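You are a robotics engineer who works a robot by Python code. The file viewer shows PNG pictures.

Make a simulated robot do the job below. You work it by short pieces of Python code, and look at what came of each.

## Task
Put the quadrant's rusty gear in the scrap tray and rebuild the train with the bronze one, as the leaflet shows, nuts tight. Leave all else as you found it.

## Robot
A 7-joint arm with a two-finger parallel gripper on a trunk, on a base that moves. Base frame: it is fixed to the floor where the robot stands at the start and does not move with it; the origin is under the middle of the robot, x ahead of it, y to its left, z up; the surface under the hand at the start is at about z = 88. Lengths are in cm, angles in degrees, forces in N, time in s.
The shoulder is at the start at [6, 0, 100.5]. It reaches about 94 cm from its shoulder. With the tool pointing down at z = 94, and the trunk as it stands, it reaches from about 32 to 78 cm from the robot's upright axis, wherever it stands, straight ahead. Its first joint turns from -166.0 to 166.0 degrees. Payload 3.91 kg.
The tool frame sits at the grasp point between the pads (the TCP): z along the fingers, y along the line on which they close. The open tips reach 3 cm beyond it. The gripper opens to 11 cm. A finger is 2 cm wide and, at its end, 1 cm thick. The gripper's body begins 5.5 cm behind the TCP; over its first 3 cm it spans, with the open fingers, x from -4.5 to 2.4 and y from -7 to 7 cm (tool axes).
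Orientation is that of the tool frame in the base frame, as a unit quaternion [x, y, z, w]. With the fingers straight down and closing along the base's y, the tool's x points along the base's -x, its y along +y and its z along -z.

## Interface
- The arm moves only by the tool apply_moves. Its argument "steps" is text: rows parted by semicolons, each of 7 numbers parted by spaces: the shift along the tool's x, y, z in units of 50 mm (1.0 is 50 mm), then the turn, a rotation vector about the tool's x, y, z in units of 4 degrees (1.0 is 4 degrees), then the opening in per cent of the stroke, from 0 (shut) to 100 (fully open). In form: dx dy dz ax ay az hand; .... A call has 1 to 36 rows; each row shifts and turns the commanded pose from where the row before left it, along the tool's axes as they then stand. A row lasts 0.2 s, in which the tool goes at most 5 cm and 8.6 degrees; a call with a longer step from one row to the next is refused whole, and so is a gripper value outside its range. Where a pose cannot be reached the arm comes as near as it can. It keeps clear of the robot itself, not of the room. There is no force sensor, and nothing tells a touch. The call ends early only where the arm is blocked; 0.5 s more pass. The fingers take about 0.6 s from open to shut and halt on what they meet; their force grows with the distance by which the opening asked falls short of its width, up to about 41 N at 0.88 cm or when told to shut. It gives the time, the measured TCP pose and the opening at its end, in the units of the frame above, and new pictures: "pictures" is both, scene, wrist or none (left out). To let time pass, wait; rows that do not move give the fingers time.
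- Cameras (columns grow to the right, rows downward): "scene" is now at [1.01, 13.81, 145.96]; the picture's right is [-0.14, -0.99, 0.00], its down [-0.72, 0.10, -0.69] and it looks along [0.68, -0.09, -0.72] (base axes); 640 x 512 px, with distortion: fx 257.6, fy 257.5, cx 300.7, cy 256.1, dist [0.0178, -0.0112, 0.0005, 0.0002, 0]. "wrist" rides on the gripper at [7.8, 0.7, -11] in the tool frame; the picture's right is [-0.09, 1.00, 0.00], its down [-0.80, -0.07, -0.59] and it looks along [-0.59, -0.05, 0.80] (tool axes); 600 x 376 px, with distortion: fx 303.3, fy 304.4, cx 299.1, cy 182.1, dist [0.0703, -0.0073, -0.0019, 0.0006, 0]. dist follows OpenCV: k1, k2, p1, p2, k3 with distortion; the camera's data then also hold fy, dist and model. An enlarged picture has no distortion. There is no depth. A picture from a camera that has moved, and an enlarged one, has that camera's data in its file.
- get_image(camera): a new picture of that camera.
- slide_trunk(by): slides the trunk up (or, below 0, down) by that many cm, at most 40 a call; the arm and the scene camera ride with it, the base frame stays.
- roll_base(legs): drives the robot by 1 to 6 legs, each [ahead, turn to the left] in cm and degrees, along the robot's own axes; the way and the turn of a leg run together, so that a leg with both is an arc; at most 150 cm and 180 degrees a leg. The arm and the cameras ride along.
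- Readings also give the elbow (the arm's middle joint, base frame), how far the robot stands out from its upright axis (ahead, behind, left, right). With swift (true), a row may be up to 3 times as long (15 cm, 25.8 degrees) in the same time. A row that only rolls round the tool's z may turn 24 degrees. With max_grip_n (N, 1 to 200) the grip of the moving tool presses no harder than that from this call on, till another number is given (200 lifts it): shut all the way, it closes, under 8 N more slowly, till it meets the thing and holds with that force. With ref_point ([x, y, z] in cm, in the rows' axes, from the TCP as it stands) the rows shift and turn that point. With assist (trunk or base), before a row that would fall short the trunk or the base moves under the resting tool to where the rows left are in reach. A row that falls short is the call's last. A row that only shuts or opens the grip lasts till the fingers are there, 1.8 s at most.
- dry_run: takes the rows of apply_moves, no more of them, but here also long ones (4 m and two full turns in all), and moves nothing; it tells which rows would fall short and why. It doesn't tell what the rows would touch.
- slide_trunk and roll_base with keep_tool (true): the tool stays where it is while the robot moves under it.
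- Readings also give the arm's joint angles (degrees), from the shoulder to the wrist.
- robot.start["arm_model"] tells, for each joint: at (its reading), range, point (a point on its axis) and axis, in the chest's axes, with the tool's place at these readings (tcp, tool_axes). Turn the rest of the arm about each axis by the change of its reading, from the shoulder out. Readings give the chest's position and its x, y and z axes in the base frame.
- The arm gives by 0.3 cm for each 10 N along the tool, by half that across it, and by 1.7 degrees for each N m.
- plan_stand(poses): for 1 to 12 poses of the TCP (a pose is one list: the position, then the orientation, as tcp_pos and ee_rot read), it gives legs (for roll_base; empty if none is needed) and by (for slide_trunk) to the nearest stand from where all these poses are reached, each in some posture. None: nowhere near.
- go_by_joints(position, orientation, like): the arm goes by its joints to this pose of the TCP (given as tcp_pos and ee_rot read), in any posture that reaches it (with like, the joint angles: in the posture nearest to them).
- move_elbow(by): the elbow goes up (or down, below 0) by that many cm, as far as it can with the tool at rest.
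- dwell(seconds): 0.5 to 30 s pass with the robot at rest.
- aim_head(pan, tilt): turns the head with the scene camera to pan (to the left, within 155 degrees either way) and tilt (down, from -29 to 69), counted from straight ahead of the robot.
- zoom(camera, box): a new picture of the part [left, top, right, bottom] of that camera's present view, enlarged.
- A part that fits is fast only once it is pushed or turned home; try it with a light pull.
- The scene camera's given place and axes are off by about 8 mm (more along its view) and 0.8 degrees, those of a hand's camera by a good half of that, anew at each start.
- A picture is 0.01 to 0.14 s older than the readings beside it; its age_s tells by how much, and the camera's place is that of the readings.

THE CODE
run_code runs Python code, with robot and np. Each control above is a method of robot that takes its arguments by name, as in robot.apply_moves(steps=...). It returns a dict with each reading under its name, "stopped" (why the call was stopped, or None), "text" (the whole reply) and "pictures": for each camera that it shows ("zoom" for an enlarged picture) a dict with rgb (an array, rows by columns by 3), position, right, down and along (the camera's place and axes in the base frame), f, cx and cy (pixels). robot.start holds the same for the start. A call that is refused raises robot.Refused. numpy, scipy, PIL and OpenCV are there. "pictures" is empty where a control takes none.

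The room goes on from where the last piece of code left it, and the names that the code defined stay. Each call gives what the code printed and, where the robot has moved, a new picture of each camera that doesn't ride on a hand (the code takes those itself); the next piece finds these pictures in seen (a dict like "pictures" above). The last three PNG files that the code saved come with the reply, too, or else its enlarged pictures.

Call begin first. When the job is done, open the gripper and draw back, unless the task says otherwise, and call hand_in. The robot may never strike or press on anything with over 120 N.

Request:
begin()

```text
The code runs in /workdir/runs/start0.
time: 0.0
tcp_pos: [40.98, 4.72, 120.81]
ee_rot: [0.0, 1.0, 0.0, 0.0]
gripper_width: 11.0
joint angles: [1.1, -5.6, 7.8, 97.4, 0.8, 88.1, 6.7]
elbow: [6.04, 0.69, 138.61]
trunk travel left (down, up): [-45.0, 16.0]
robot x, y, heading: [0.38, -0.1, -0.2]
stands out: [45.4, 25.0, 25.8, 25.8]
chest position: [0.06, -0.02, 100.47]
chest axes: [[1.0, 0.0, 0.0], [0.0, 1.0, -0.0001], [0.0, 0.0001, 1.0]]
head pan, tilt: [-7.9, 46.3]
at 0 s; pictures: scene
```

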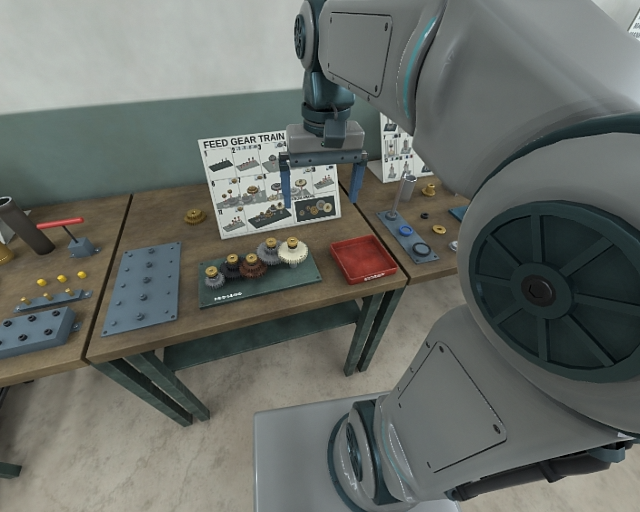

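```python
from PIL import Image
import cv2
print(robot.start.keys())
print(robot.start['arm_model'])
def save(p,n): Image.fromarray(p['rgb']).save(n)
z=robot.zoom(camera='scene',box=[190,125,350,245]); save(z['pictures']['zoom'],'a.png')
z=robot.zoom(camera='scene',box=[185,215,335,320]); save(z['pictures']['zoom'],'b.png')
print({k:v for k,v in z['pictures']['zoom'].items() if k!='rgb'}, z['pictures']['zoom']['rgb'].shape)
w=robot.get_image(camera='wrist'); save(w['pictures']['wrist'],'c.png')
print({k:v for k,v in w['pictures']['wrist'].items() if k!='rgb'})
```

```text
dict_keys(['stopped', 'text', 'time', 'tcp_pos', 'ee_rot', 'gripper_width', 'joint angles', 'elbow', 'trunk travel left (down, up)', 'robot x, y, heading', 'stands out', 'chest position', 'chest axes', 'head pan, tilt', 'pictures', 'arm_model'])
{'at': [1.12, -5.57, 7.85, 97.42, 0.76, 88.09, 6.66], 'range': [[-164.0, 164.0], [-84.0, 118.0], [-147.0, 147.0], [2.0, 147.0], [-164.0, 164.0], [-115.0, 115.0], [-172.0, 172.0]], 'point': [[6.0, -0.01, -15.99], [6.0, -0.01, 0.01], [4.89, 0.01, 11.35], [6.05, 0.5, 38.19], [17.29, 1.87, 41.6], [40.91, 4.63, 40.81], [40.91, 4.63, 33.81]], 'axis': [[0.0, 0.0001, -1.0], [0.0195, 0.9998, 0.0001], [-0.097, 0.0018, 0.9953], [-0.1165, 0.9931, -0.0132], [0.9927, 0.116, -0.0332], [-0.1161, 0.9932, 0.0001], [0.0, 0.0001, -1.0]], 'slides': [False, False, False, False, False, False, False], 'tcp': [40.91, 4.63, 20.31], 'tool_axes': [[-1.0, 0.0, 0.0], [0.0, 1.0, 0.0001], [0.0, 0.0001, -1.0]]}
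{'position': array([  1.01,  13.81, 145.96]), 'right': array([-1.366e-01, -9.906e-01,  1.000e-04]), 'down': array([-0.7162,  0.0987, -0.6909]), 'along': array([ 0.6844, -0.0945, -0.7229]), 'f': 1101.4, 'cx': 493.2, 'cy': 207.3, 'age_s': 0.018} (512, 640, 3)
{'position': array([ 33.05,   5.35, 131.84]), 'right': array([8.800e-02, 9.961e-01, 5.000e-04]), 'down': array([ 0.8018, -0.0711,  0.5934]), 'along': array([ 0.5912, -0.0518, -0.8049]), 'f': 303.3, 'cx': 299.1, 'cy': 182.1, 'fy': 304.4, 'dist': array([ 0.0703, -0.0073, -0.0019,  0.0006,  0.    ]), 'model': 'radial', 'age_s': 0.026}
at 0 s; pictures: a.png, b.png, c.png
```

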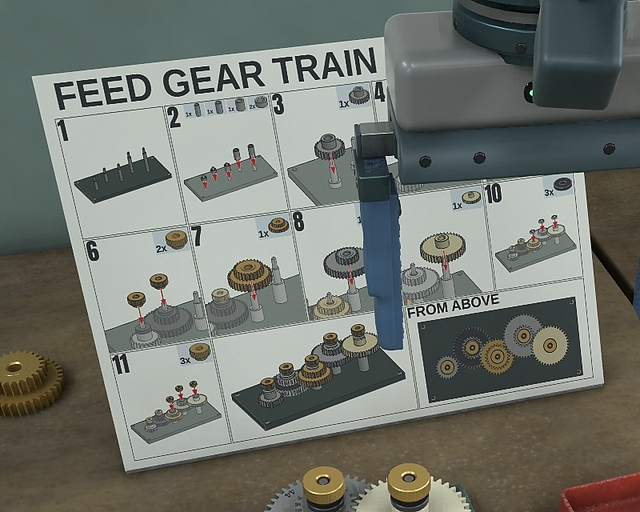

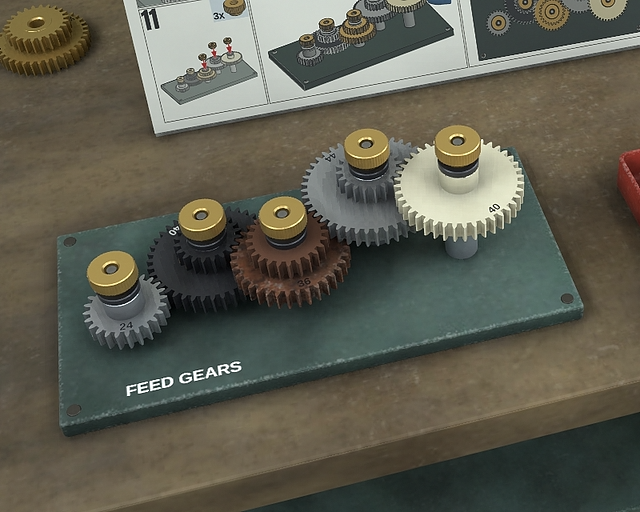

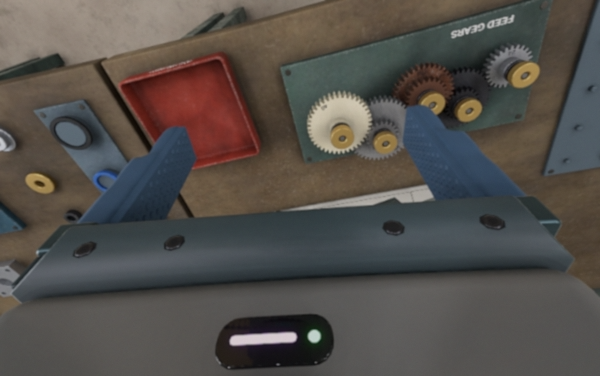

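```python
from scipy.spatial.transform import Rotation as Rot
import time
S={'last':robot.start,'grip':100.0}
def upd(r):
    if 'tcp_pos' in r: S['last']=r
    return r
def pose():
    r=S['last']; return np.array(r['tcp_pos'],float), Rot.from_quat(r['ee_rot'])
def Rdown(yaw=0,tilt=0):
    # yaw about base z; tilt about tool y (positive: fingers point ahead/away)
    return Rot.from_euler('z',yaw,degrees=True)*Rot.from_quat([0,1,0,0])*Rot.from_euler('y',-tilt,degrees=True)
def rows_between(p0,R0,p1,R1,grip,step=4.0,astep=8.0):
    d=np.linalg.norm(p1-p0); rv=(R0.inv()*R1).as_rotvec(); a=np.degrees(np.linalg.norm(rv))
    n=max(1,int(np.ceil(d/step-1e-6)),int(np.ceil(a/astep-1e-6)))
    rows=[]; R=R0
    for i in range(n):
        dl=R.inv().apply((p1-p0)/n)/5.0
        rows.append(list(dl)+list(np.degrees(rv/n)/4.0)+[grip])
        R=R*Rot.from_rotvec(rv/n)
    return rows
def fmt(rows): return '; '.join(' '.join('%.5f'%v for v in r) for r in rows)
def st(r=None):
    r=r or S['last']
    R=Rot.from_quat(r['ee_rot']); 
    e=(R*Rot.from_quat([0,1,0,0]).inv()).as_euler('ZYX',degrees=True)
    print('t',r['time'],'tcp',r['tcp_pos'],'ypr',np.round(e,2),'w',r['gripper_width'],'q',r['joint angles'],'stopped',r['stopped'])
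def send(rows,**kw):
    r=None
    for i in range(0,len(rows),36):
        r=upd(robot.apply_moves(steps=fmt(rows[i:i+36]),**kw))
        if r['stopped']: print('STOPPED',r['stopped'], r['text']); break
    return r
p,R=pose()
rows=rows_between(p,R,np.array([38,-18,122.]),Rdown(0),100)
print(robot.dry_run(steps=fmt(rows))['text'])
r=send(rows); st(); print(r['text'])
z=robot.zoom(camera='scene',box=[195,125,345,245]); save(z['pictures']['zoom'],'a.png')
```

```text
every row is in reach
t 1.7 tcp [37.85, -18.13, 121.96] ypr [0.   0.   0.23] w 11.0 q [15.4, -3.3, -13.4, 93.2, -0.6, 90.1, -28.8] stopped None
time: 1.7
tcp_pos: [37.85, -18.13, 121.96]
ee_rot: [0.0, 1.0, 0.002, 0.0]
gripper_width: 11.0
joint angles: [15.4, -3.3, -13.4, 93.2, -0.6, 90.1, -28.8]
elbow: [7.08, -0.73, 138.65]
joints allow a turn about the tool's z of: [200.0, -140.0]
trunk travel left (down, up): [-45.0, 16.0]
robot x, y, heading: [0.38, -0.1, -0.2]
stands out: [43.1, 25.0, 25.8, 25.8]
chest position: [0.05, -0.01, 100.47]
chest axes: [[1.0, -0.0001, 0.0001], [0.0001, 1.0, -0.0002], [-0.0001, 0.0002, 1.0]]
head pan, tilt: [-7.9, 46.3]
at 2 s; pictures: scene, a.png
```

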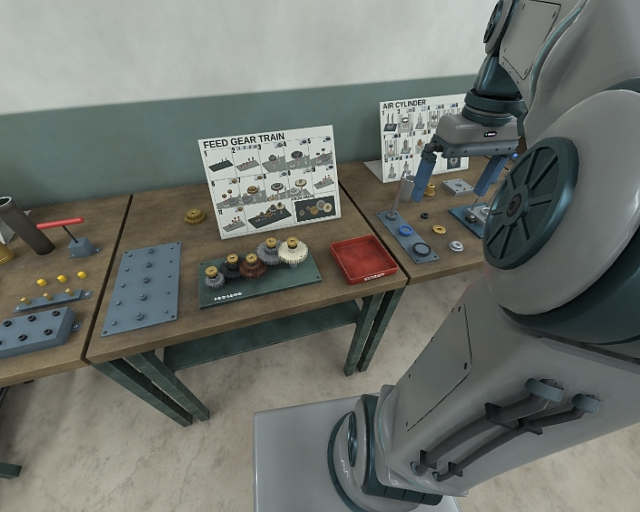

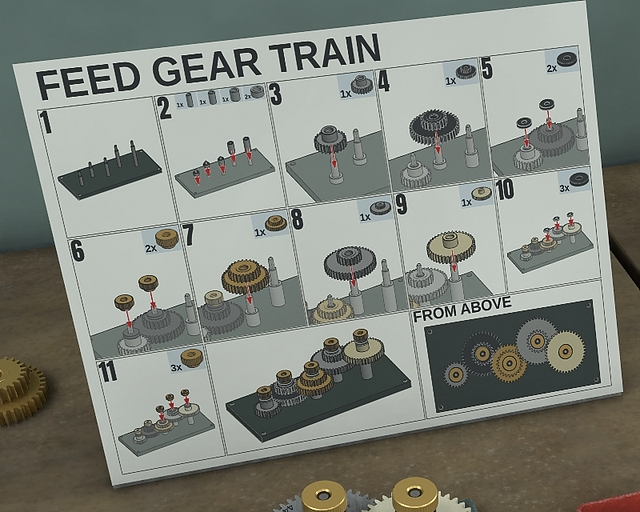

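```python
def zm(box,n,cam='scene'):
    z=robot.zoom(camera=cam,box=box)['pictures']['zoom']; save(z,n); return z
zm([200,135,280,199],'a.png'); zm([262,130,342,194],'b.png'); zm([205,175,285,239],'c.png')
```

```text
at 2 s; pictures: a.png, b.png, c.png
```

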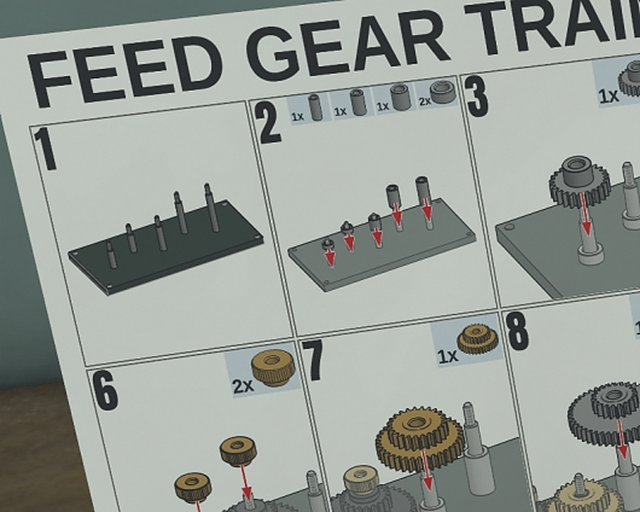

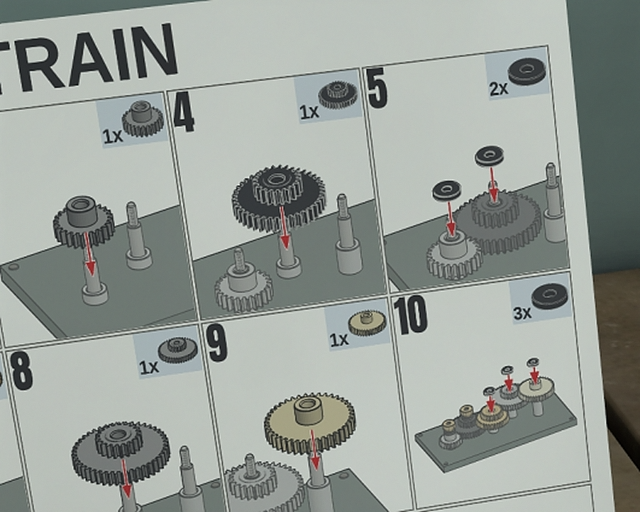

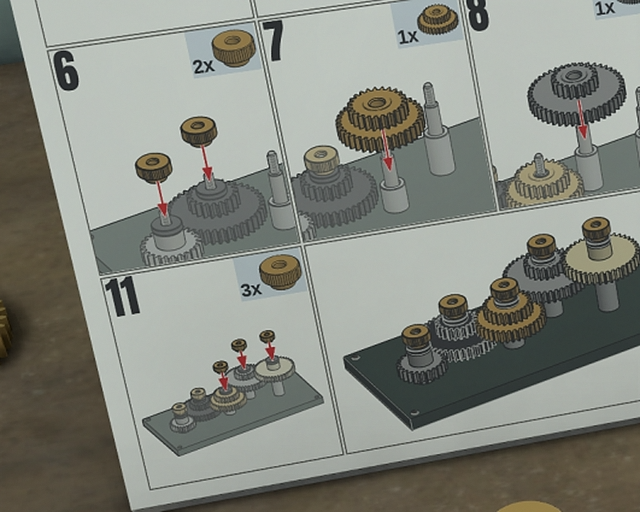

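```python
zm([265,165,345,229],'a.png'); zm([195,240,275,304],'b.png'); zm([245,225,325,289],'c.png')
```

```text
at 2 s; pictures: a.png, b.png, c.png
```

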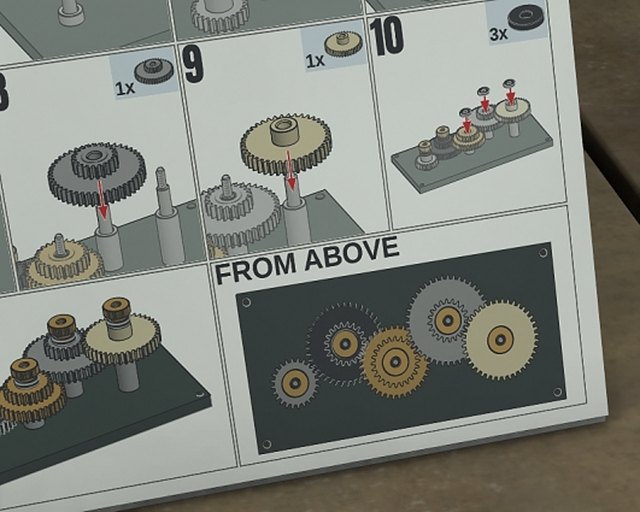

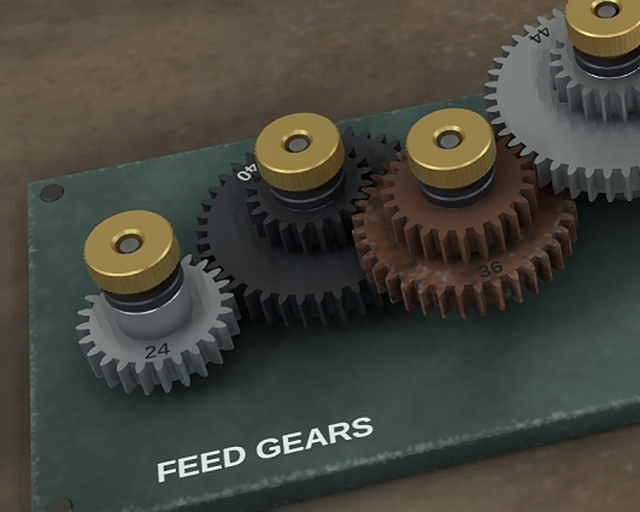

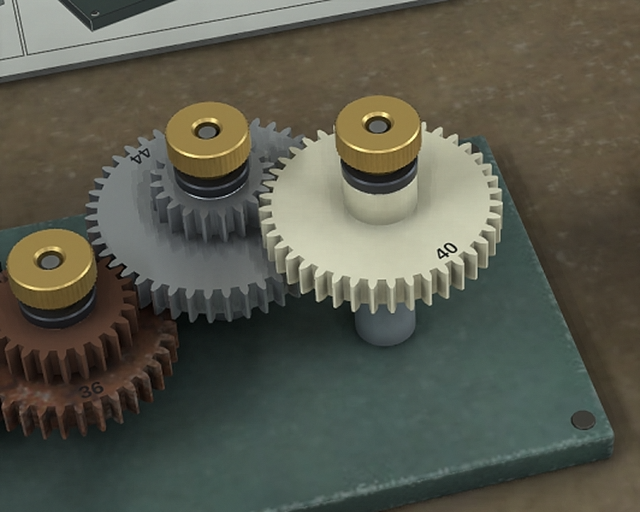

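```python
zm([80,200,230,340],'a.png'); zm([170,195,220,235],'b.png'); zm([315,220,415,300],'c.png')
```

```text
at 2 s; pictures: a.png, b.png, c.png
```

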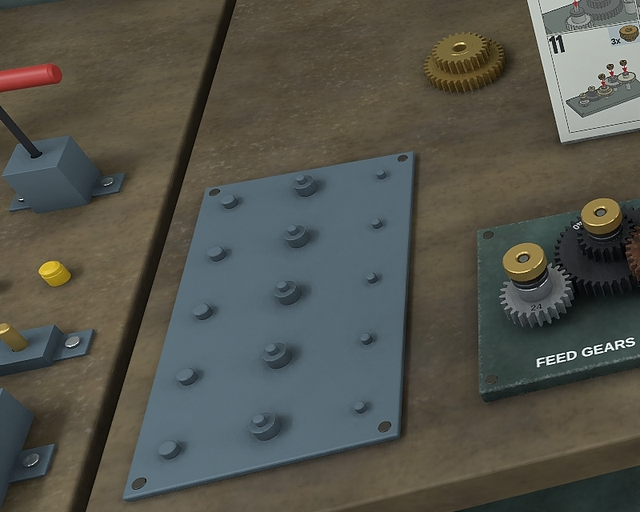

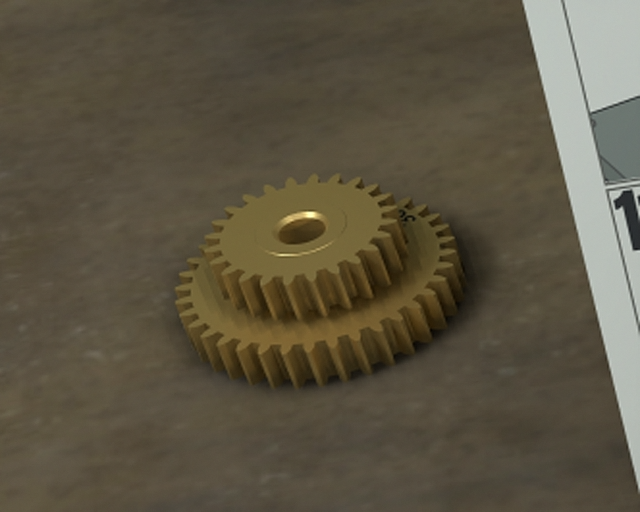

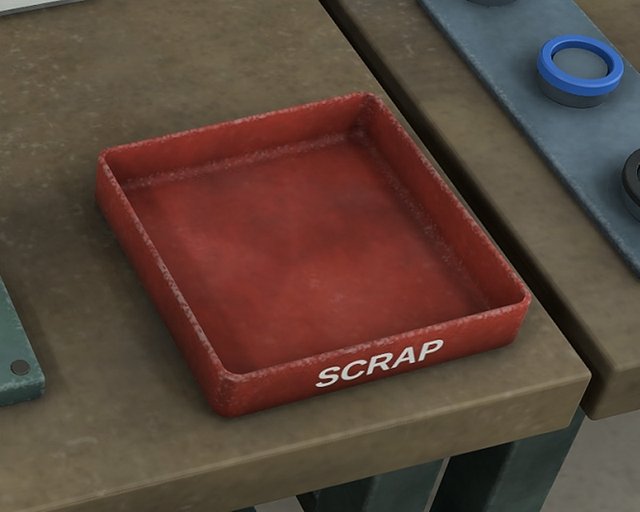

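```python
def ray(pic,u,v):
    f=pic['f']; fy=pic.get('fy',f)
    if 'dist' in pic:
        K=np.array([[f,0,pic['cx']],[0,fy,pic['cy']],[0,0,1]])
        x,y=cv2.undistortPoints(np.array([[[u,v]]],float),K,np.array(pic['dist'],float))[0,0]
    else: x,y=(u-pic['cx'])/f,(v-pic['cy'])/fy
    d=np.array(pic['along'])+x*np.array(pic['right'])+y*np.array(pic['down'])
    return np.array(pic['position'],float), d/np.linalg.norm(d)
def onz(pic,u,v,z):
    o,d=ray(pic,u,v); return o+d*(z-o[2])/d[2]
def proj(pic,P):
    P=np.atleast_2d(np.array(P,float))-pic['position']
    c=np.stack([P@pic['right'],P@pic['down'],P@pic['along']],1)
    f=pic['f']; fy=pic.get('fy',f)
    K=np.array([[f,0,pic['cx']],[0,fy,pic['cy']],[0,0,1]])
    return cv2.projectPoints(c,np.zeros(3),np.zeros(3),K,np.array(pic.get('dist',np.zeros(5)),float))[0][:,0]
def tri(obs):
    A=np.zeros((3,3)); b=np.zeros(3)
    for pic,u,v in obs:
        o,d=ray(pic,u,v); M=np.eye(3)-np.outer(d,d); A+=M; b+=M@o
    return np.linalg.solve(A,b)
sc=seen['scene']
for n,(u,v,z) in dict(n1=(211,270,93),n2=(232,258,93),n3=(251,258,94),n4=(271,241,95),n5=(292,241,96),bronze=(194,214,90),tray=(363,258,88),
   plFL=(102,336,88),plFR=(177,320,88),plBL=(123,251,88),plBR=(180,242,88),edgeL=(86,358,88),edgeR=(409,279,88),leafL=(221,239,88),leafR=(341,217,88),qFL=(200,308,88),qFR=(322,281,88),qBL=(198,264,89),qBR=(305,240,89),basefront=(254,413,30)).items():
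    print(n,np.round(onz(sc,u,v,z),1))
```

```text
n1 [49.3 31.6 93. ]
n2 [53.1 26.2 93. ]
n3 [51.3 20.8 94. ]
n4 [56.4 14.9 95. ]
n5 [54.5  8.9 96. ]
bronze [79.6 41.2 90. ]
tray [ 52.4 -12.7  88. ]
plFL [36.2 56.9 88. ]
plFR [38.2 40.  88. ]
plBL [65.8 61.5 88. ]
plBR [67.6 44.5 88. ]
edgeL [31.1 58.4 88. ]
edgeR [ 42.7 -23.2  88. ]
leafL [67.3 31.4 88. ]
leafR [ 73.4 -11.   88. ]
qFL [40.9 34.8 88. ]
qFR [45.3  1.6 88. ]
qBL [55.9 37.  89. ]
qBR [61.9  4.  89. ]
basefront [29.  28.4 30. ]
at 2 s; pictures: none, as the robot has not moved
```

```python
print(np.round(onz(sc,190,425,0),1),np.round(onz(sc,348,376,0),1),np.round(onz(sc,208,420,0),1))
r=upd(robot.aim_head(pan=80,tilt=55)); save(r['pictures']['scene'],'a.png')
r=upd(robot.aim_head(pan=155,tilt=55)); save(r['pictures']['scene'],'b.png')
r=upd(robot.aim_head(pan=-130,tilt=55)); save(r['pictures']['scene'],'c.png')
r=upd(robot.aim_head(pan=-8,tilt=50))
```

```text
[35.4 62.7  0. ] [ 46.8 -18.3   0. ] [36.3 54.4  0. ]
at 12 s; pictures: scene, a.png, b.png, c.png
```

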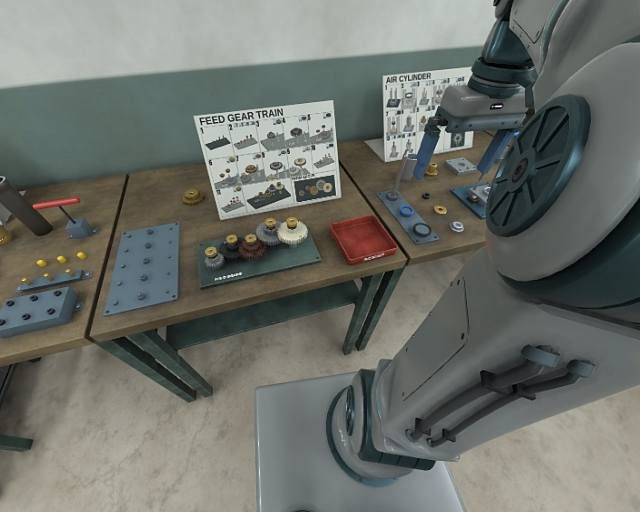

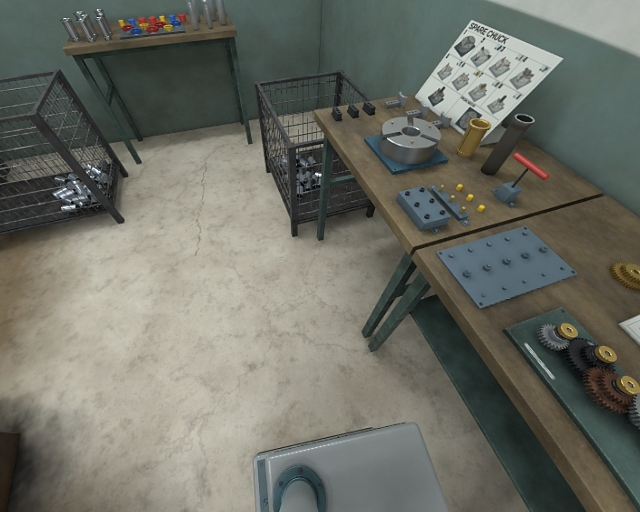

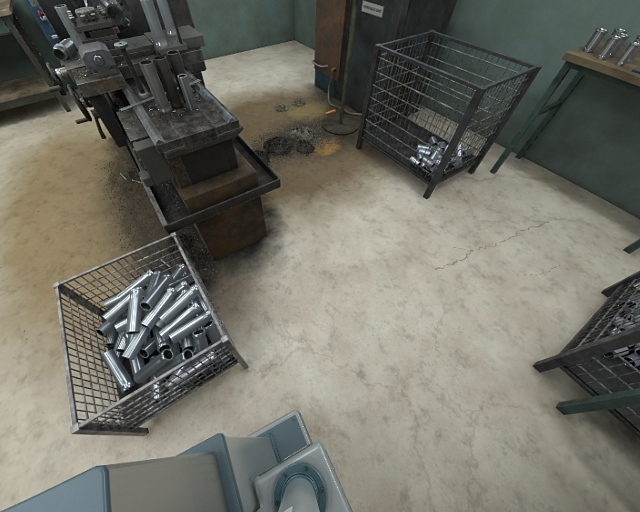

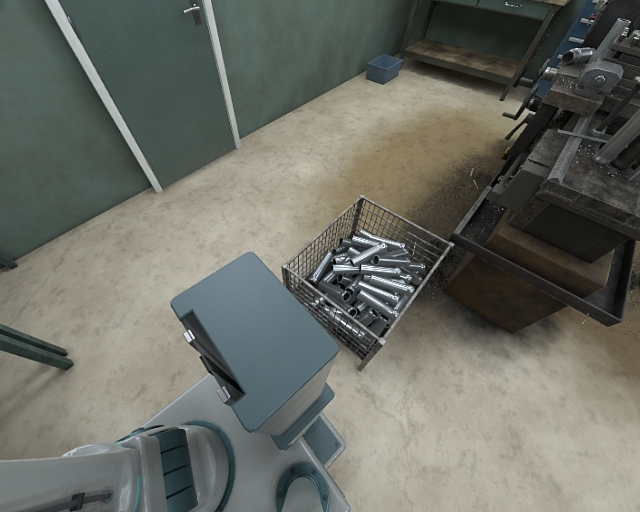

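```python
r=upd(robot.roll_base(legs=[[0,98],[24,0],[0,-90]])); print(r['text'])
```

```text
time: 22.1
tcp_pos: [36.46, 11.02, 121.88]
ee_rot: [-0.069, 0.998, 0.001, 0.0]
gripper_width: 11.0
joint angles: [15.3, -3.4, -13.3, 93.3, -0.8, 90.0, -28.7]
elbow: [3.78, 23.5, 138.59]
trunk travel left (down, up): [-45.0, 16.0]
robot x, y, heading: [-3.42, 23.93, 7.8]
stands out: [43.1, 25.2, 25.8, 25.8]
chest position: [-3.28, 23.7, 100.47]
chest axes: [[0.9905, 0.1378, 0.0], [-0.1378, 0.9905, -0.0001], [0.0, 0.0001, 1.0]]
head pan, tilt: [-7.9, 50.1]
at 22 s; pictures: scene
```

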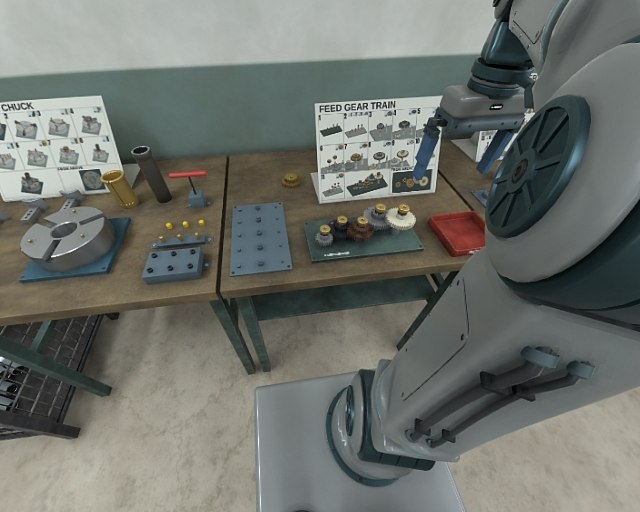

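```python
sc2=seen['scene']
print('tri n3',tri([(sc,251,258),(sc2,362,220)]), 'bronze',tri([(sc,194,213),(sc2,291,177)]))
r=upd(robot.roll_base(legs=[[8.5,0]])); print(r['text'])
def q(R): return list(R.as_quat())
for n,P in dict(bronze=[79.6,41.2,91],bronzeup=[79.6,41.2,102],n3=[51.3,20.8,95],tray=[52.4,-12.7,92],pl=[41,50,91],pl2=[63,57,91]).items():
    print(n,robot.plan_stand(poses=[P+q(Rdown(8))])['text'].replace('\n',' | '))
```

```text
tri n3 [48.81204745 20.42894879 96.84504645] bronze [79.6275901  41.06774028 90.52777619]
time: 23.4
tcp_pos: [44.96, 12.32, 121.93]
ee_rot: [-0.07, 0.998, 0.001, 0.0]
gripper_width: 11.0
joint angles: [15.3, -3.4, -13.3, 93.3, -0.8, 90.0, -28.7]
elbow: [12.62, 24.7, 138.65]
trunk travel left (down, up): [-45.0, 16.0]
robot x, y, heading: [5.12, 24.74, 7.9]
stands out: [43.2, 25.7, 25.8, 25.8]
chest position: [5.09, 24.92, 100.51]
chest axes: [[0.9904, 0.1384, -0.0004], [-0.1384, 0.9904, 0.0], [0.0004, 0.0001, 1.0]]
head pan, tilt: [-7.9, 50.1]
bronze legs: [[15.0, 0.0]] | by: -10.0
bronzeup legs: [[22.5, 0.0]] | by: -10.0
n3 legs: [] | by: 0.0
tray legs: [] | by: 0.0
pl legs: [] | by: 0.0
pl2 legs: [[7.5, 0.0]] | by: 0.0
at 23 s; pictures: scene
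```

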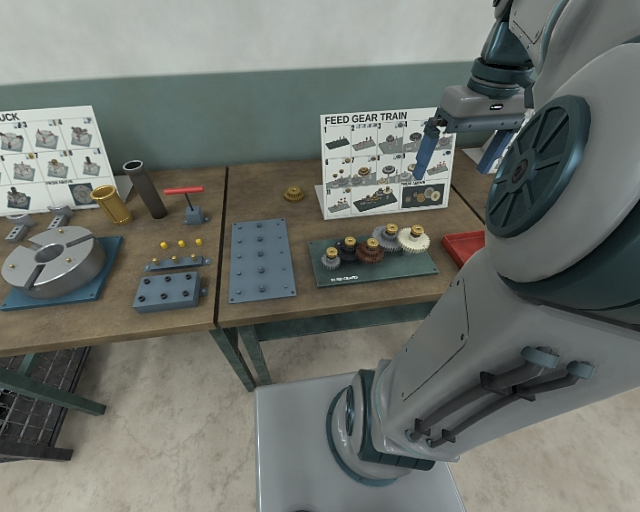

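```python
p,R=pose()
for n,P in dict(bronze=[79.6,41.2,91.5],bronzeup=[79.6,41.2,97],bronzeup2=[74,40,104],pl2=[63,57,91],tray=[52.4,-12.7,92]).items():
    for yaw in (8,):
        rows=rows_between(p,R,np.array(P,float),Rdown(yaw),100,step=5)
        print(n,robot.dry_run(steps=fmt(rows))['text'].replace('\n',' | '))
```

```text
bronze every row is in reach
bronzeup every row is in reach
bronzeup2 every row is in reach
pl2 every row is in reach
tray every row is in reach
at 23 s; pictures: scene
```

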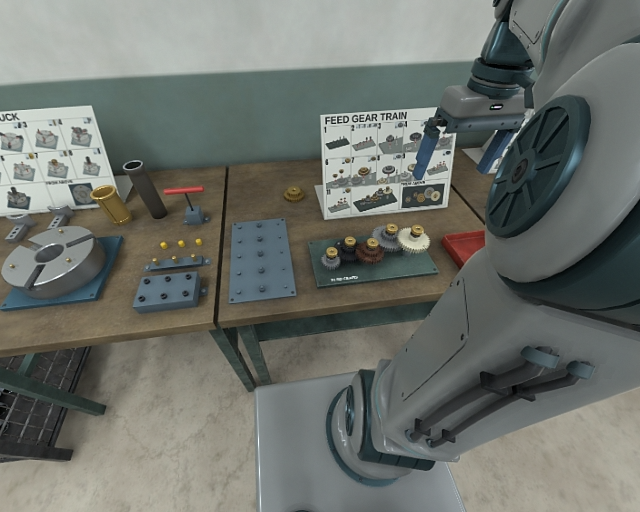

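```python
p,R=pose()
S['p']=p.copy(); S['R']=Rdown(8)
def go(P=None,R=None,grip=None,step=4.0,astep=8.0,hold=0,**kw):
    P=S['p'] if P is None else np.array(P,float); R=S['R'] if R is None else R
    if grip is not None: S['grip']=float(grip)
    rows=rows_between(S['p'],S['R'],P,R,S['grip'],step,astep)
    rows+= [[0]*6+[S['grip']]]*hold
    r=send(rows,**kw); S['p']=P.copy(); S['R']=R
    return r
def err():
    p,R=pose(); print('  cmd',np.round(S['p'],2),'meas-cmd',np.round(p-S['p'],2),'rot',np.round(np.degrees((R*S['R'].inv()).as_rotvec()),2),'w',S['last']['gripper_width'],'q',S['last']['joint angles'],'t',S['last']['time'])
def wr(n=None):
    r=robot.get_image(camera='wrist'); p=r['pictures']['wrist']
    if n: save(p,n)
    return p
go([50,16,108]); err()
w=wr('a.png'); print({k:v for k,v in w.items() if k!='rgb'})
z=zm([150,20,450,208],'b.png','wrist'); print(z['rgb'].shape,{k:v for k,v in z.items() if k!='rgb'})
```

```text
cmd [ 50.  16. 108.] meas-cmd [ 0.04 -0.13 -0.04] rot [ 0.11  0.01 -0.09] w 11.0 q [12.3, 4.1, -10.3, 108.1, 0.8, 67.9, -22.8] t 24.6
{'position': array([ 42.08,  15.4 , 118.88]), 'right': array([-5.170e-02,  9.986e-01,  6.000e-04]), 'down': array([0.8026, 0.0412, 0.5951]), 'along': array([ 0.5943,  0.0311, -0.8036]), 'f': 303.3, 'cx': 299.1, 'cy': 182.1, 'fy': 304.4, 'dist': array([ 0.0703, -0.0073, -0.0019,  0.0006,  0.    ]), 'model': 'radial', 'age_s': 0.044}
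(377, 600, 3) {'position': array([ 42.08,  15.4 , 118.88]), 'right': array([-5.170e-02,  9.986e-01,  6.000e-04]), 'down': array([0.8026, 0.0412, 0.5951]), 'along': array([ 0.5943,  0.0311, -0.8036]), 'f': 616.6, 'cx': 298.3, 'cy': 322.6, 'age_s': 0.044}
at 25 s; pictures: scene, a.png, b.png
```

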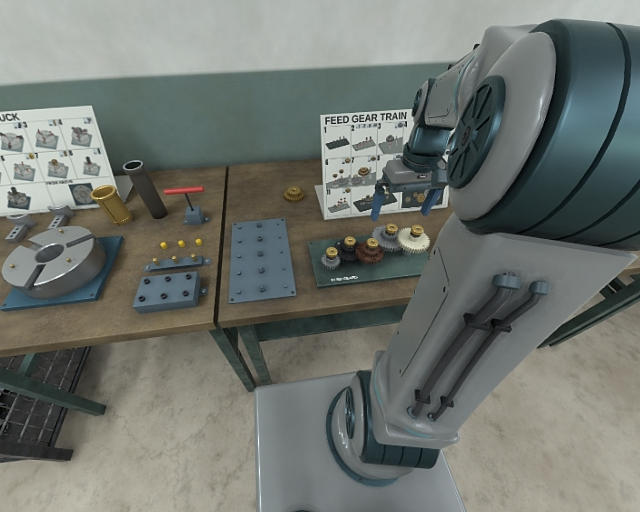

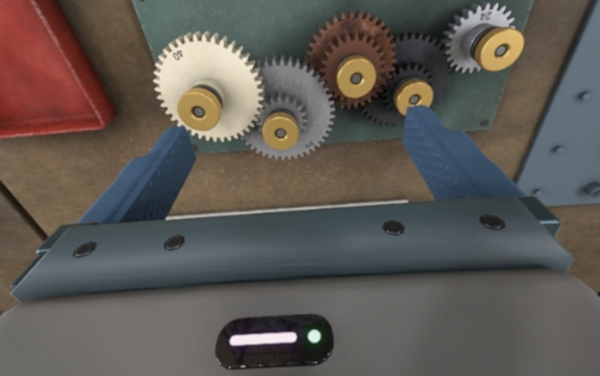

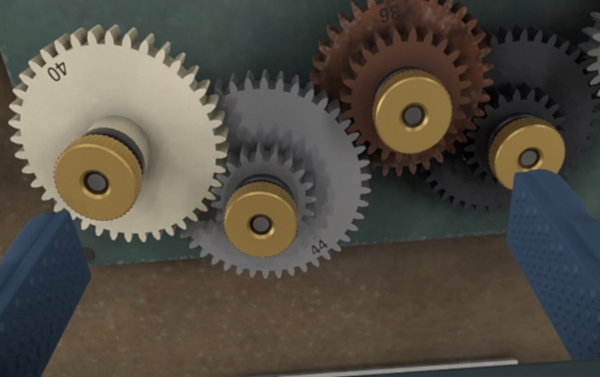

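```python
def zat(u,v,half=50,cam='wrist',n=None,asp=None):
    W,H=(600,376) if cam=='wrist' else (640,512)
    hw=half; hh=half*H/W
    u=min(max(u,hw),W-hw); v=min(max(v,hh),H-hh)
    z=robot.zoom(camera=cam,box=[float(u-hw),float(v-hh),float(u+hw),float(v+hh)])['pictures']['zoom']
    if n: save(z,n)
    return z
z1=zat(200,107,n='a.png'); z2=zat(357,78,n='b.png'); z3=zat(413,240,half=53,cam='scene',n='c.png')
print({k:v for k,v in z1.items() if k!='rgb'})
```

```text
{'position': array([ 42.08,  15.4 , 118.88]), 'right': array([-5.170e-02,  9.986e-01,  6.000e-04]), 'down': array([0.8026, 0.0412, 0.5951]), 'along': array([ 0.5943,  0.0311, -0.8036]), 'f': 1842.8, 'cx': 893.0, 'cy': 636.4, 'age_s': 0.044}
at 25 s; pictures: a.png, b.png, c.png
```

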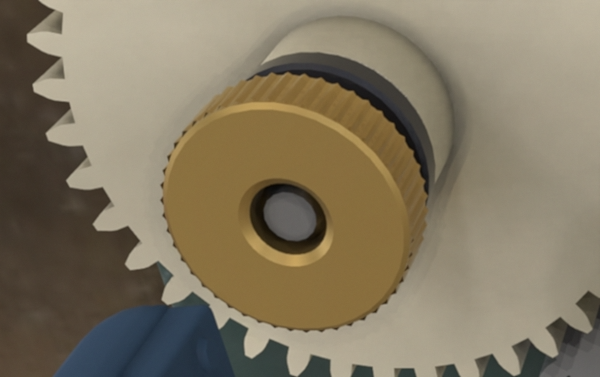

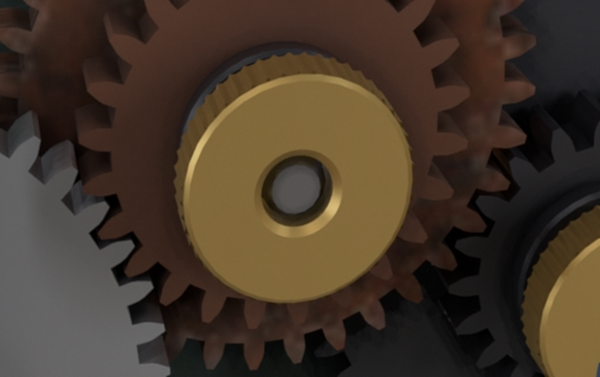

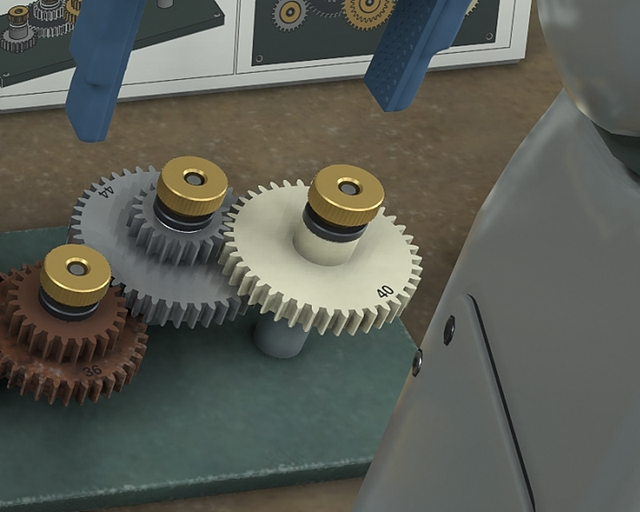

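```python
from scipy import ndimage as ndi
def goldmask(rgb):
    h=cv2.cvtColor(cv2.GaussianBlur(rgb,(3,3),0),cv2.COLOR_RGB2HSV).astype(int)
    return (h[...,0]>=14)&(h[...,0]<=30)&(h[...,1]>95)&(h[...,2]>70)
def studtop(z,dbg=None):
    rgb=z['rgb']; g=goldmask(rgb)
    g=ndi.binary_opening(g,iterations=1)
    holes=ndi.binary_fill_holes(g)&~g
    L,n=ndi.label(holes)
    if n==0: return None
    H,W=g.shape; best=None
    for i in range(1,n+1):
        m=L==i
        if m.sum()<300: continue
        c=np.array(ndi.center_of_mass(m))[::-1]; d=np.linalg.norm(c-[W/2,H/2])
        if best is None or d<best[0]: best=(d,m)
    if best is None: return None
    m=best[1]; b=cv2.GaussianBlur(rgb,(3,3),0)[...,2].astype(float)
    hi=np.percentile(b[m],85); lo=np.percentile(b[m],10)
    mm=m&(b>(hi+lo)/2); mm=ndi.binary_opening(mm,iterations=2)
    L,n=ndi.label(mm)
    if n==0: return None
    mm=L==(1+np.argmax(ndi.sum(mm,L,range(1,n+1)))); mm=ndi.binary_fill_holes(mm)
    c=np.array(ndi.center_of_mass(mm))[::-1]
    if dbg is not None:
        im=rgb.copy(); im[mm^ndi.binary_erosion(mm)]=(255,0,0)
        x,y=int(c[0]),int(c[1]); im=np.pad(im,((60,60),(60,60),(0,0)))[y:y+120,x:x+120]; dbg.append(im)
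    return c,mm.sum()
dbg=[]
scn=seen['scene']
rough={}
for k,(uw,vw,us,vs) in {1:(502,50,331,251),2:(414,98,349,240),3:(357,78,372,241),4:(281,133,392,228),5:(199,111,417,229)}.items():
    a=zat(uw,vw); b=zat(us,vs,half=20,cam='scene')
    ca=studtop(a,dbg); cb=studtop(b,dbg)
    print(k,ca,cb)
    rough[k]=tri([(w,uw,vw),(scn,us,vs)]); print(np.round(rough[k],2))
Image.fromarray(np.hstack(dbg)).save('a.png')
```

```text
1 (array([296.96816284, 190.934238  ]), np.int64(1916)) (array([330.24840764, 261.65286624]), np.int64(628))
[47.49 30.64 94.81]
2 (array([303.86542443, 195.02691511]), np.int64(1449)) (array([336.79328622, 266.24028269]), np.int64(566))
[51.29 25.46 94.83]
3 (array([295.70104224, 188.73395502]), np.int64(1823)) (array([325.2111293 , 274.26677578]), np.int64(611))
[49.15 20.11 96.87]
4 (array([296.93741497, 188.61904762]), np.int64(1470)) (array([318.01420959, 248.75310835]), np.int64(563))
[52.95 14.62 98.06]
5 (array([295.86820513, 192.49435897]), np.int64(1950)) (array([328.62439807, 256.33707865]), np.int64(623))
[50.72  9.31 99.86]
at 25 s; pictures: a.png
```

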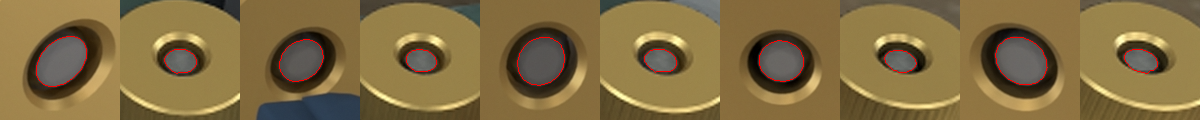

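```python
OBS=[]
def observe(targets,dbg=None,det=studtop,store=OBS):
    w=wr(); p,R=pose(); got=[]
    for k,P in targets.items():
        u,v=proj(w,P)[0]
        if not(25<u<575 and 18<v<185): continue
        z=zat(u,v); c=det(z,dbg)
        if c is None: continue
        pu=proj(z,P)[0]
        if np.linalg.norm(pu-c[0])>110: continue
        store.append(dict(k=k,x=(c[0][0]-z['cx'])/z['f'],y=(c[0][1]-z['cy'])/z['f'],area=c[1],f=z['f'],pc=S['p'].copy(),Rc=S['R'],pm=p,Rm=R,cam={a:np.array(z[a]) for a in('position','right','down','along')},q=S['last']['joint angles'],t=S['last']['time']))
        got.append((k,np.round(c[0]-pu).tolist()))
    print('   ',got)
    return w
dbg=[]
t0=time.time()
observe(rough,dbg)
for P,yaw in [([53,18,107],8),([50,14,114],8),([51,17,108],-45),([51,15,108],-100)]:
    go(P,Rdown(yaw),hold=2); err(); observe(rough,dbg)
print(time.time()-t0)
def sheet(d,n,cols=10):
    d=d+[np.zeros_like(d[0])]*((-len(d))%cols)
    Image.fromarray(np.vstack([np.hstack(d[i:i+cols]) for i in range(0,len(d),cols)])).save(n)
sheet(dbg,'a.png'); wr('b.png')
```

```text
[(1, [-18.0, -15.0]), (2, [-13.0, -15.0]), (3, [-19.0, -16.0]), (4, [-4.0, -1.0]), (5, [-7.0, 2.0])]
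  cmd [ 53.  18. 107.] meas-cmd [ 0.   -0.08 -0.08] rot [0.11 0.01 0.02] w 11.0 q [10.5, 8.3, -8.8, 104.7, 1.3, 67.2, -19.6] t 25.2
    [(2, [-18.0, -19.0]), (3, [-19.0, -11.0]), (4, [-1.0, 2.0]), (5, [8.0, 14.0])]
  cmd [ 50.  14. 114.] meas-cmd [ 0.09 -0.27 -0.07] rot [0.11 0.01 0.02] w 11.0 q [13.9, 3.2, -11.4, 99.2, 0.7, 77.7, -25.5] t 26.3
    [(1, [-19.0, -5.0]), (2, [-14.0, -8.0]), (3, [-20.0, -4.0]), (4, [-8.0, 6.0]), (5, [-17.0, 12.0])]
  cmd [ 51.  17. 108.] meas-cmd [ 0.08 -0.17  0.03] rot [-0.13 -0.32  0.08] w 11.0 q [9.5, 5.0, -11.5, 107.1, 1.0, 67.8, 31.6] t 28.4
    [(3, [13.0, -47.0]), (4, [26.0, -37.0]), (5, [37.0, -36.0])]
  cmd [ 51.  15. 108.] meas-cmd [ 0.09 -0.1  -0.05] rot [-0.09 -0.07 -0.14] w 11.0 q [8.4, 6.0, -15.8, 105.9, 1.8, 68.3, 83.2] t 30.3
    [(4, [37.0, -76.0]), (5, [52.0, -71.0])]
17.293898582458496
at 30 s; pictures: scene, a.png, b.png
```

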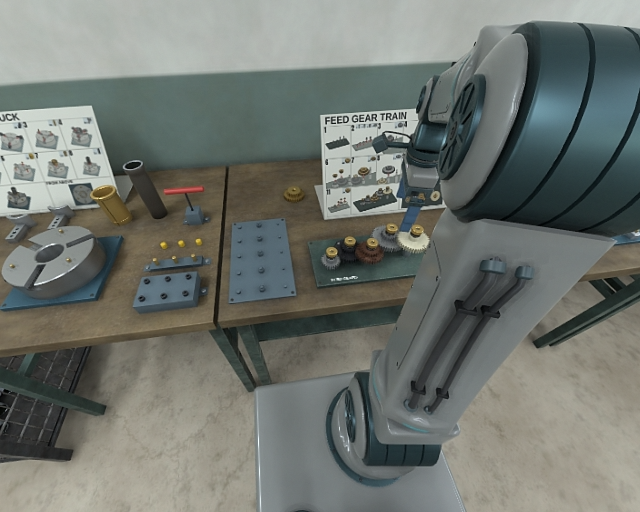

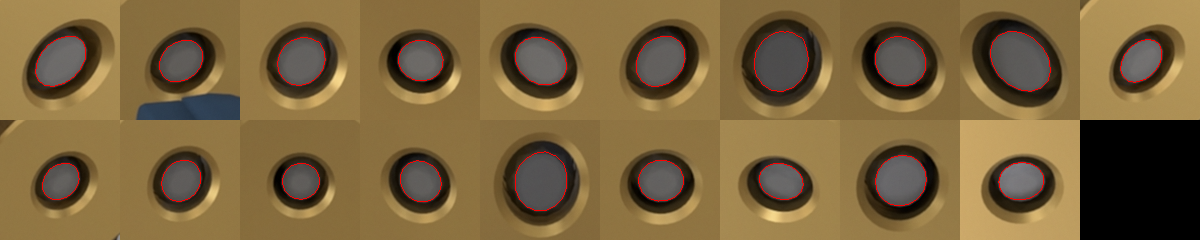

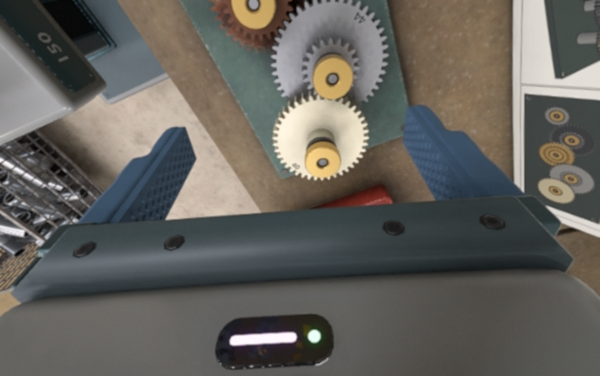

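```python
dbg=[]
import builtins
for P,yaw in [([50,22,107],-100),([49,17,107],-160),([50,21,111],-160),([52,22,106],-60),([52,22,106],8),([52,12,106],8),([52,18,107],60),([51,14,107],100),([51,21,108],100),([49,17,108],145)]:
    if abs(yaw-S.get('yaw',-100))>170: raise Exception
    go(P,Rdown(yaw),hold=2); S['yaw']=yaw; err(); observe(rough,dbg)
sheet(dbg,'a.png'); wr('b.png')
```

```text
cmd [ 50.  22. 107.] meas-cmd [-0.05  0.02  0.1 ] rot [-0.16  0.01  0.02] w 11.0 q [2.4, 2.8, -11.4, 111.1, 0.5, 66.1, 93.9] t 31.2
    [(2, [4.0, -53.0]), (3, [20.0, -77.0]), (4, [32.0, -73.0])]
  cmd [ 49.  17. 107.] meas-cmd [-0.04 -0.19 -0.03] rot [ 0.13 -0.09 -0.3 ] w 11.0 q [5.0, 2.8, -16.7, 111.3, 1.1, 66.0, 146.0] t 33.3
    [(1, [-23.0, -49.0]), (3, [-17.0, -89.0])]
  cmd [ 50.  21. 111.] meas-cmd [-0.05 -0.18  0.08] rot [ 0.13 -0.09 -0.08] w 11.0 q [1.6, 1.6, -13.7, 105.8, 0.6, 72.6, 152.5] t 34.3
    [(1, [-13.0, -41.0]), (2, [-15.0, -43.0]), (3, [-15.0, -74.0]), (4, [-14.0, -95.0])]
  cmd [ 52.  22. 106.] meas-cmd [ 0.  -0.2  0. ] rot [-0.1   0.06  0.1 ] w 11.0 q [4.9, 6.5, -9.0, 108.4, 1.1, 65.3, 53.6] t 37.3
    [(2, [2.0, -25.0]), (3, [31.0, -44.0])]
  cmd [ 52.  22. 106.] meas-cmd [ 0.01 -0.09 -0.03] rot [-0.11 -0.01  0.14] w 11.0 q [8.9, 6.3, -4.7, 108.7, 0.5, 65.0, -13.8] t 39.6
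    [(1, [-25.0, -19.0]), (2, [-17.0, -21.0]), (3, [-4.0, -16.0]), (4, [12.0, -3.0]), (5, [37.0, 6.0])]
  cmd [ 52.  12. 106.] meas-cmd [ 0.   -0.1   0.09] rot [0.   0.   0.02] w 11.0 q [17.4, 9.4, -10.3, 104.8, 1.8, 66.0, -28.3] t 40.7
    [(2, [-18.0, -11.0]), (3, [-36.0, -6.0]), (4, [-12.0, 4.0]), (5, [-19.0, 12.0])]
  cmd [ 52.  18. 107.] meas-cmd [0.08 0.03 0.  ] rot [-0.2  -0.11 -0.16] w 11.0 q [15.9, 6.7, -2.9, 106.5, 0.2, 66.7, -70.8] t 42.7
    [(2, [-29.0, -12.0]), (3, [-55.0, -16.0]), (4, [-57.0, 5.0])]
  cmd [ 51.  14. 107.] meas-cmd [ 0.03 -0.06  0.05] rot [ 0.18 -0.15  0.07] w 11.0 q [21.9, 6.6, -2.8, 106.7, 0.6, 66.7, -116.9] t 44.2
    [(3, [-44.0, -45.0]), (4, [-65.0, -40.0])]
  cmd [ 51.  21. 108.] meas-cmd [ 0.02 -0.03  0.04] rot [ 0.18 -0.15 -0.02] w 11.0 q [16.0, 3.9, 1.4, 108.1, 0.0, 67.9, -106.6] t 45.3
    [(2, [-30.0, -26.0]), (3, [-58.0, -43.0])]
  cmd [ 49.  17. 108.] meas-cmd [ 0.   -0.14 -0.01] rot [ 0.11 -0.03  0.34] w 11.0 q [20.7, 2.2, -0.3, 110.2, 0.0, 67.6, -158.3] t 47.0
    [(2, [-30.0, -29.0]), (3, [-43.0, -61.0])]
at 47 s; pictures: scene, a.png, b.png
```

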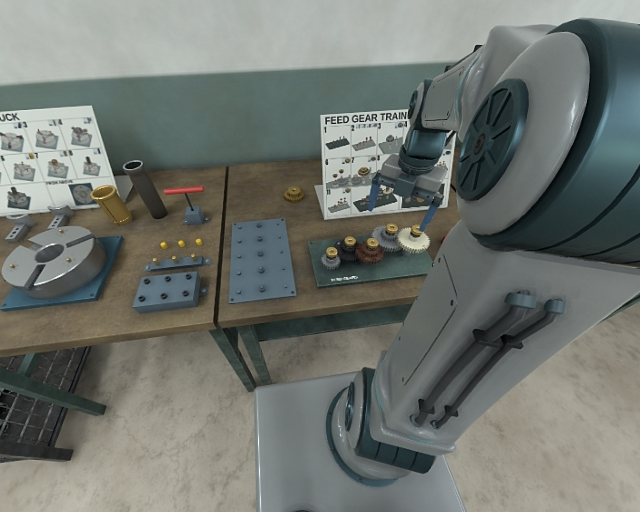

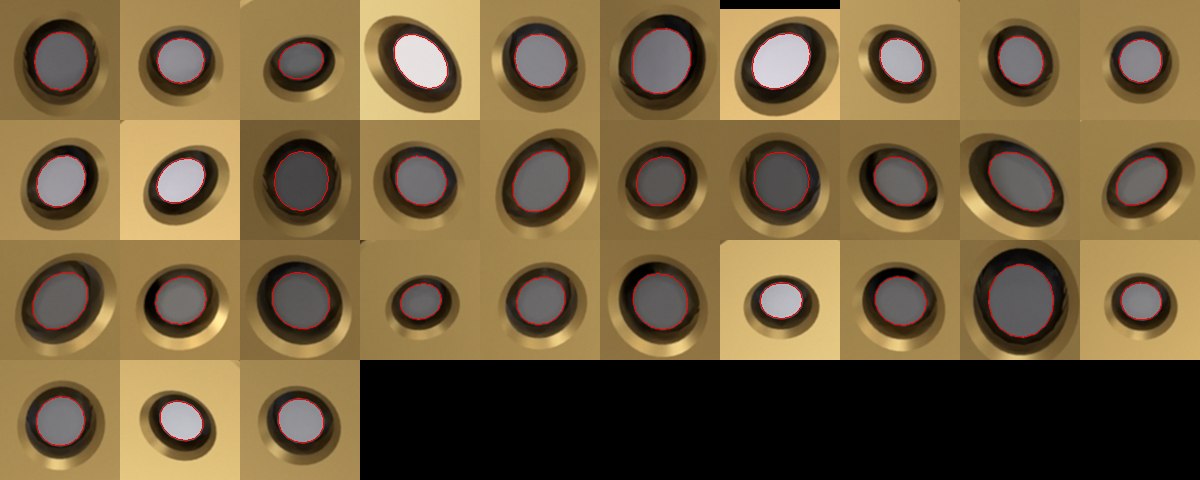

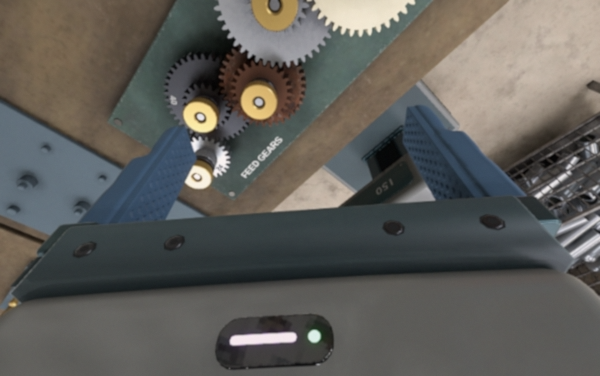

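```python
from scipy.optimize import least_squares
o=OBS[0]
Rc0=np.stack([o['cam']['right'],o['cam']['down'],o['cam']['along']],1)
Ts=[];Rs=[]
for o in OBS:
    Rc=Rot.from_matrix(np.stack([o['cam']['right'],o['cam']['down'],o['cam']['along']],1))
    Ts.append(o['Rm'].inv().apply(o['cam']['position']-o['pm'])); Rs.append((o['Rm'].inv()*Rc).as_quat())
T0=np.mean(Ts,0); R0=Rot.from_quat(Rs).mean(); print(T0,np.std(Ts,0),R0.as_matrix())
def solve(obs,mode,keys,init,fsc=False):
    def res(x):
        T=T0+x[:3]; Rr=R0*Rot.from_rotvec(x[3:6]); out=[]
        for o in obs:
            P=x[7+3*keys.index(o['k']):][:3]
            p,R=(o['pc'],o['Rc']) if mode=='c' else (o['pm'],o['Rm'])
            c=Rr.inv().apply(R.inv().apply(P-p)-T)
            s=1+x[6]
            out+=[(s*c[0]/c[2]-o['x'])*c[2],(s*c[1]/c[2]-o['y'])*c[2]]
        out.append(x[6]*(0.1 if fsc else 1000))
        return np.array(out)
    x0=np.concatenate([np.zeros(7)]+[init[k] for k in keys])
    s=least_squares(res,x0)
    return s
for mode in 'cm':
  for fsc in (False,True):
    s=solve(OBS,mode,[1,2,3,4,5],rough,fsc)
    print(mode,fsc,'rms',np.sqrt(np.mean(s.fun**2)).round(4),'dT',s.x[:3].round(3),'dR',np.degrees(s.x[3:6]).round(2),'f',s.x[6].round(4)); print(s.x[7:].reshape(-1,3).round(3))
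s=solve(OBS,'c',[1,2,3,4,5],rough)
for o,rr in zip(OBS,s.fun[:-1].reshape(-1,2)): print(o['t'],o['k'],rr.round(3),end=' | ')
```

```text
[  7.86294115   0.68594457 -10.94019422] [0.09967148 0.06562764 0.06712681] [[-8.85850048e-02 -8.01009009e-01 -5.92061876e-01]
 [ 9.96068489e-01 -7.09322994e-02 -5.30676308e-02]
 [ 5.11340118e-04 -5.94435175e-01  8.04143371e-01]]
c False rms 0.0368 dT [-5.11000e-01  2.65000e-01  4.23277e+02] dR [ 0.29 -0.43  0.42] f 0.0
[[  47.863   30.78  -328.619]
 [  51.612   25.621 -328.801]
 [  49.645   20.371 -327.374]
 [  53.596   14.846 -325.93 ]
 [  51.498    9.233 -324.484]]
c True rms 0.0364 dT [-4.47000e-01  2.50000e-01  3.11596e+02] dR [ 0.47 -0.37  0.42] f 0.0105
[[  47.856   30.773 -217.142]
 [  51.609   25.617 -217.333]
 [  49.643   20.37  -215.897]
 [  53.597   14.848 -214.453]
 [  51.499    9.236 -212.996]]
m False rms 0.0535 dT [-0.544  0.061 -4.368] dR [0.49 0.1  0.32] f -0.0
[[ 47.796  30.655  98.947]
 [ 51.563  25.524  98.849]
 [ 49.642  20.247 100.303]
 [ 53.631  14.755 101.7  ]
 [ 51.609   9.055 102.978]]
m True rms 0.0533 dT [-0.601  0.076 -4.639] dR [0.32 0.05 0.33] f -0.0094
[[ 47.801  30.662  99.398]
 [ 51.565  25.527  99.309]
 [ 49.643  20.249 100.754]
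 [ 53.63   14.753 102.151]
 [ 51.607   9.051 103.42 ]]
24.6 1 [-0.023 -0.033] | 24.6 2 [-0.058 -0.076] | 24.6 3 [-0.037 -0.069] | 24.6 4 [-0.014 -0.079] | 24.6 5 [-0.002 -0.063] | 25.2 2 [-0.002 -0.038] | 25.2 3 [ 0.008 -0.037] | 25.2 4 [ 0.022 -0.044] | 25.2 5 [ 0.014 -0.033] | 26.3 1 [0.02  0.038] | 26.3 2 [-0.019  0.015] | 26.3 3 [-0.014  0.011] | 26.3 4 [-0.002  0.015] | 26.3 5 [0.006 0.02 ] | 28.4 3 [-0.004 -0.023] | 28.4 4 [ 0.004 -0.032] | 28.4 5 [-0.01  -0.013] | 30.3 4 [0.024 0.003] | 30.3 5 [0.019 0.02 ] | 31.2 2 [-0.06   0.008] | 31.2 3 [-0.061  0.027] | 31.2 4 [-0.043  0.062] | 33.3 1 [-0.003 -0.02 ] | 33.3 3 [ 0.045 -0.035] | 34.3 1 [0.009 0.022] | 34.3 2 [ 0.015 -0.065] | 34.3 3 [ 0.011 -0.041] | 34.3 4 [ 0.012 -0.027] | 37.3 2 [0.052 0.037] | 37.3 3 [0.053 0.053] | 39.6 1 [ 0.009 -0.003] | 39.6 2 [-0.001 -0.001] | 39.6 3 [-0.007  0.017] | 39.6 4 [0.011 0.028] | 39.6 5 [-0.006  0.05 ] | 40.7 2 [0.072 0.011] | 40.7 3 [ 0.058 -0.005] | 40.7 4 [0.039 0.025] | 40.7 5 [0.005 0.022] | 42.7 2 [-0.099  0.013] | 42.7 3 [-0.073  0.02 ] | 42.7 4 [-0.061  0.025] | 44.2 3 [-0.007 -0.025] | 44.2 4 [-0.007 -0.003] | 45.3 2 [0.009 0.078] | 45.3 3 [0.023 0.096] | 47.0 2 [0.049 0.028] | 47.0 3 [0.022 0.021] |
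at 47 s; pictures: none, as the robot has not moved
```

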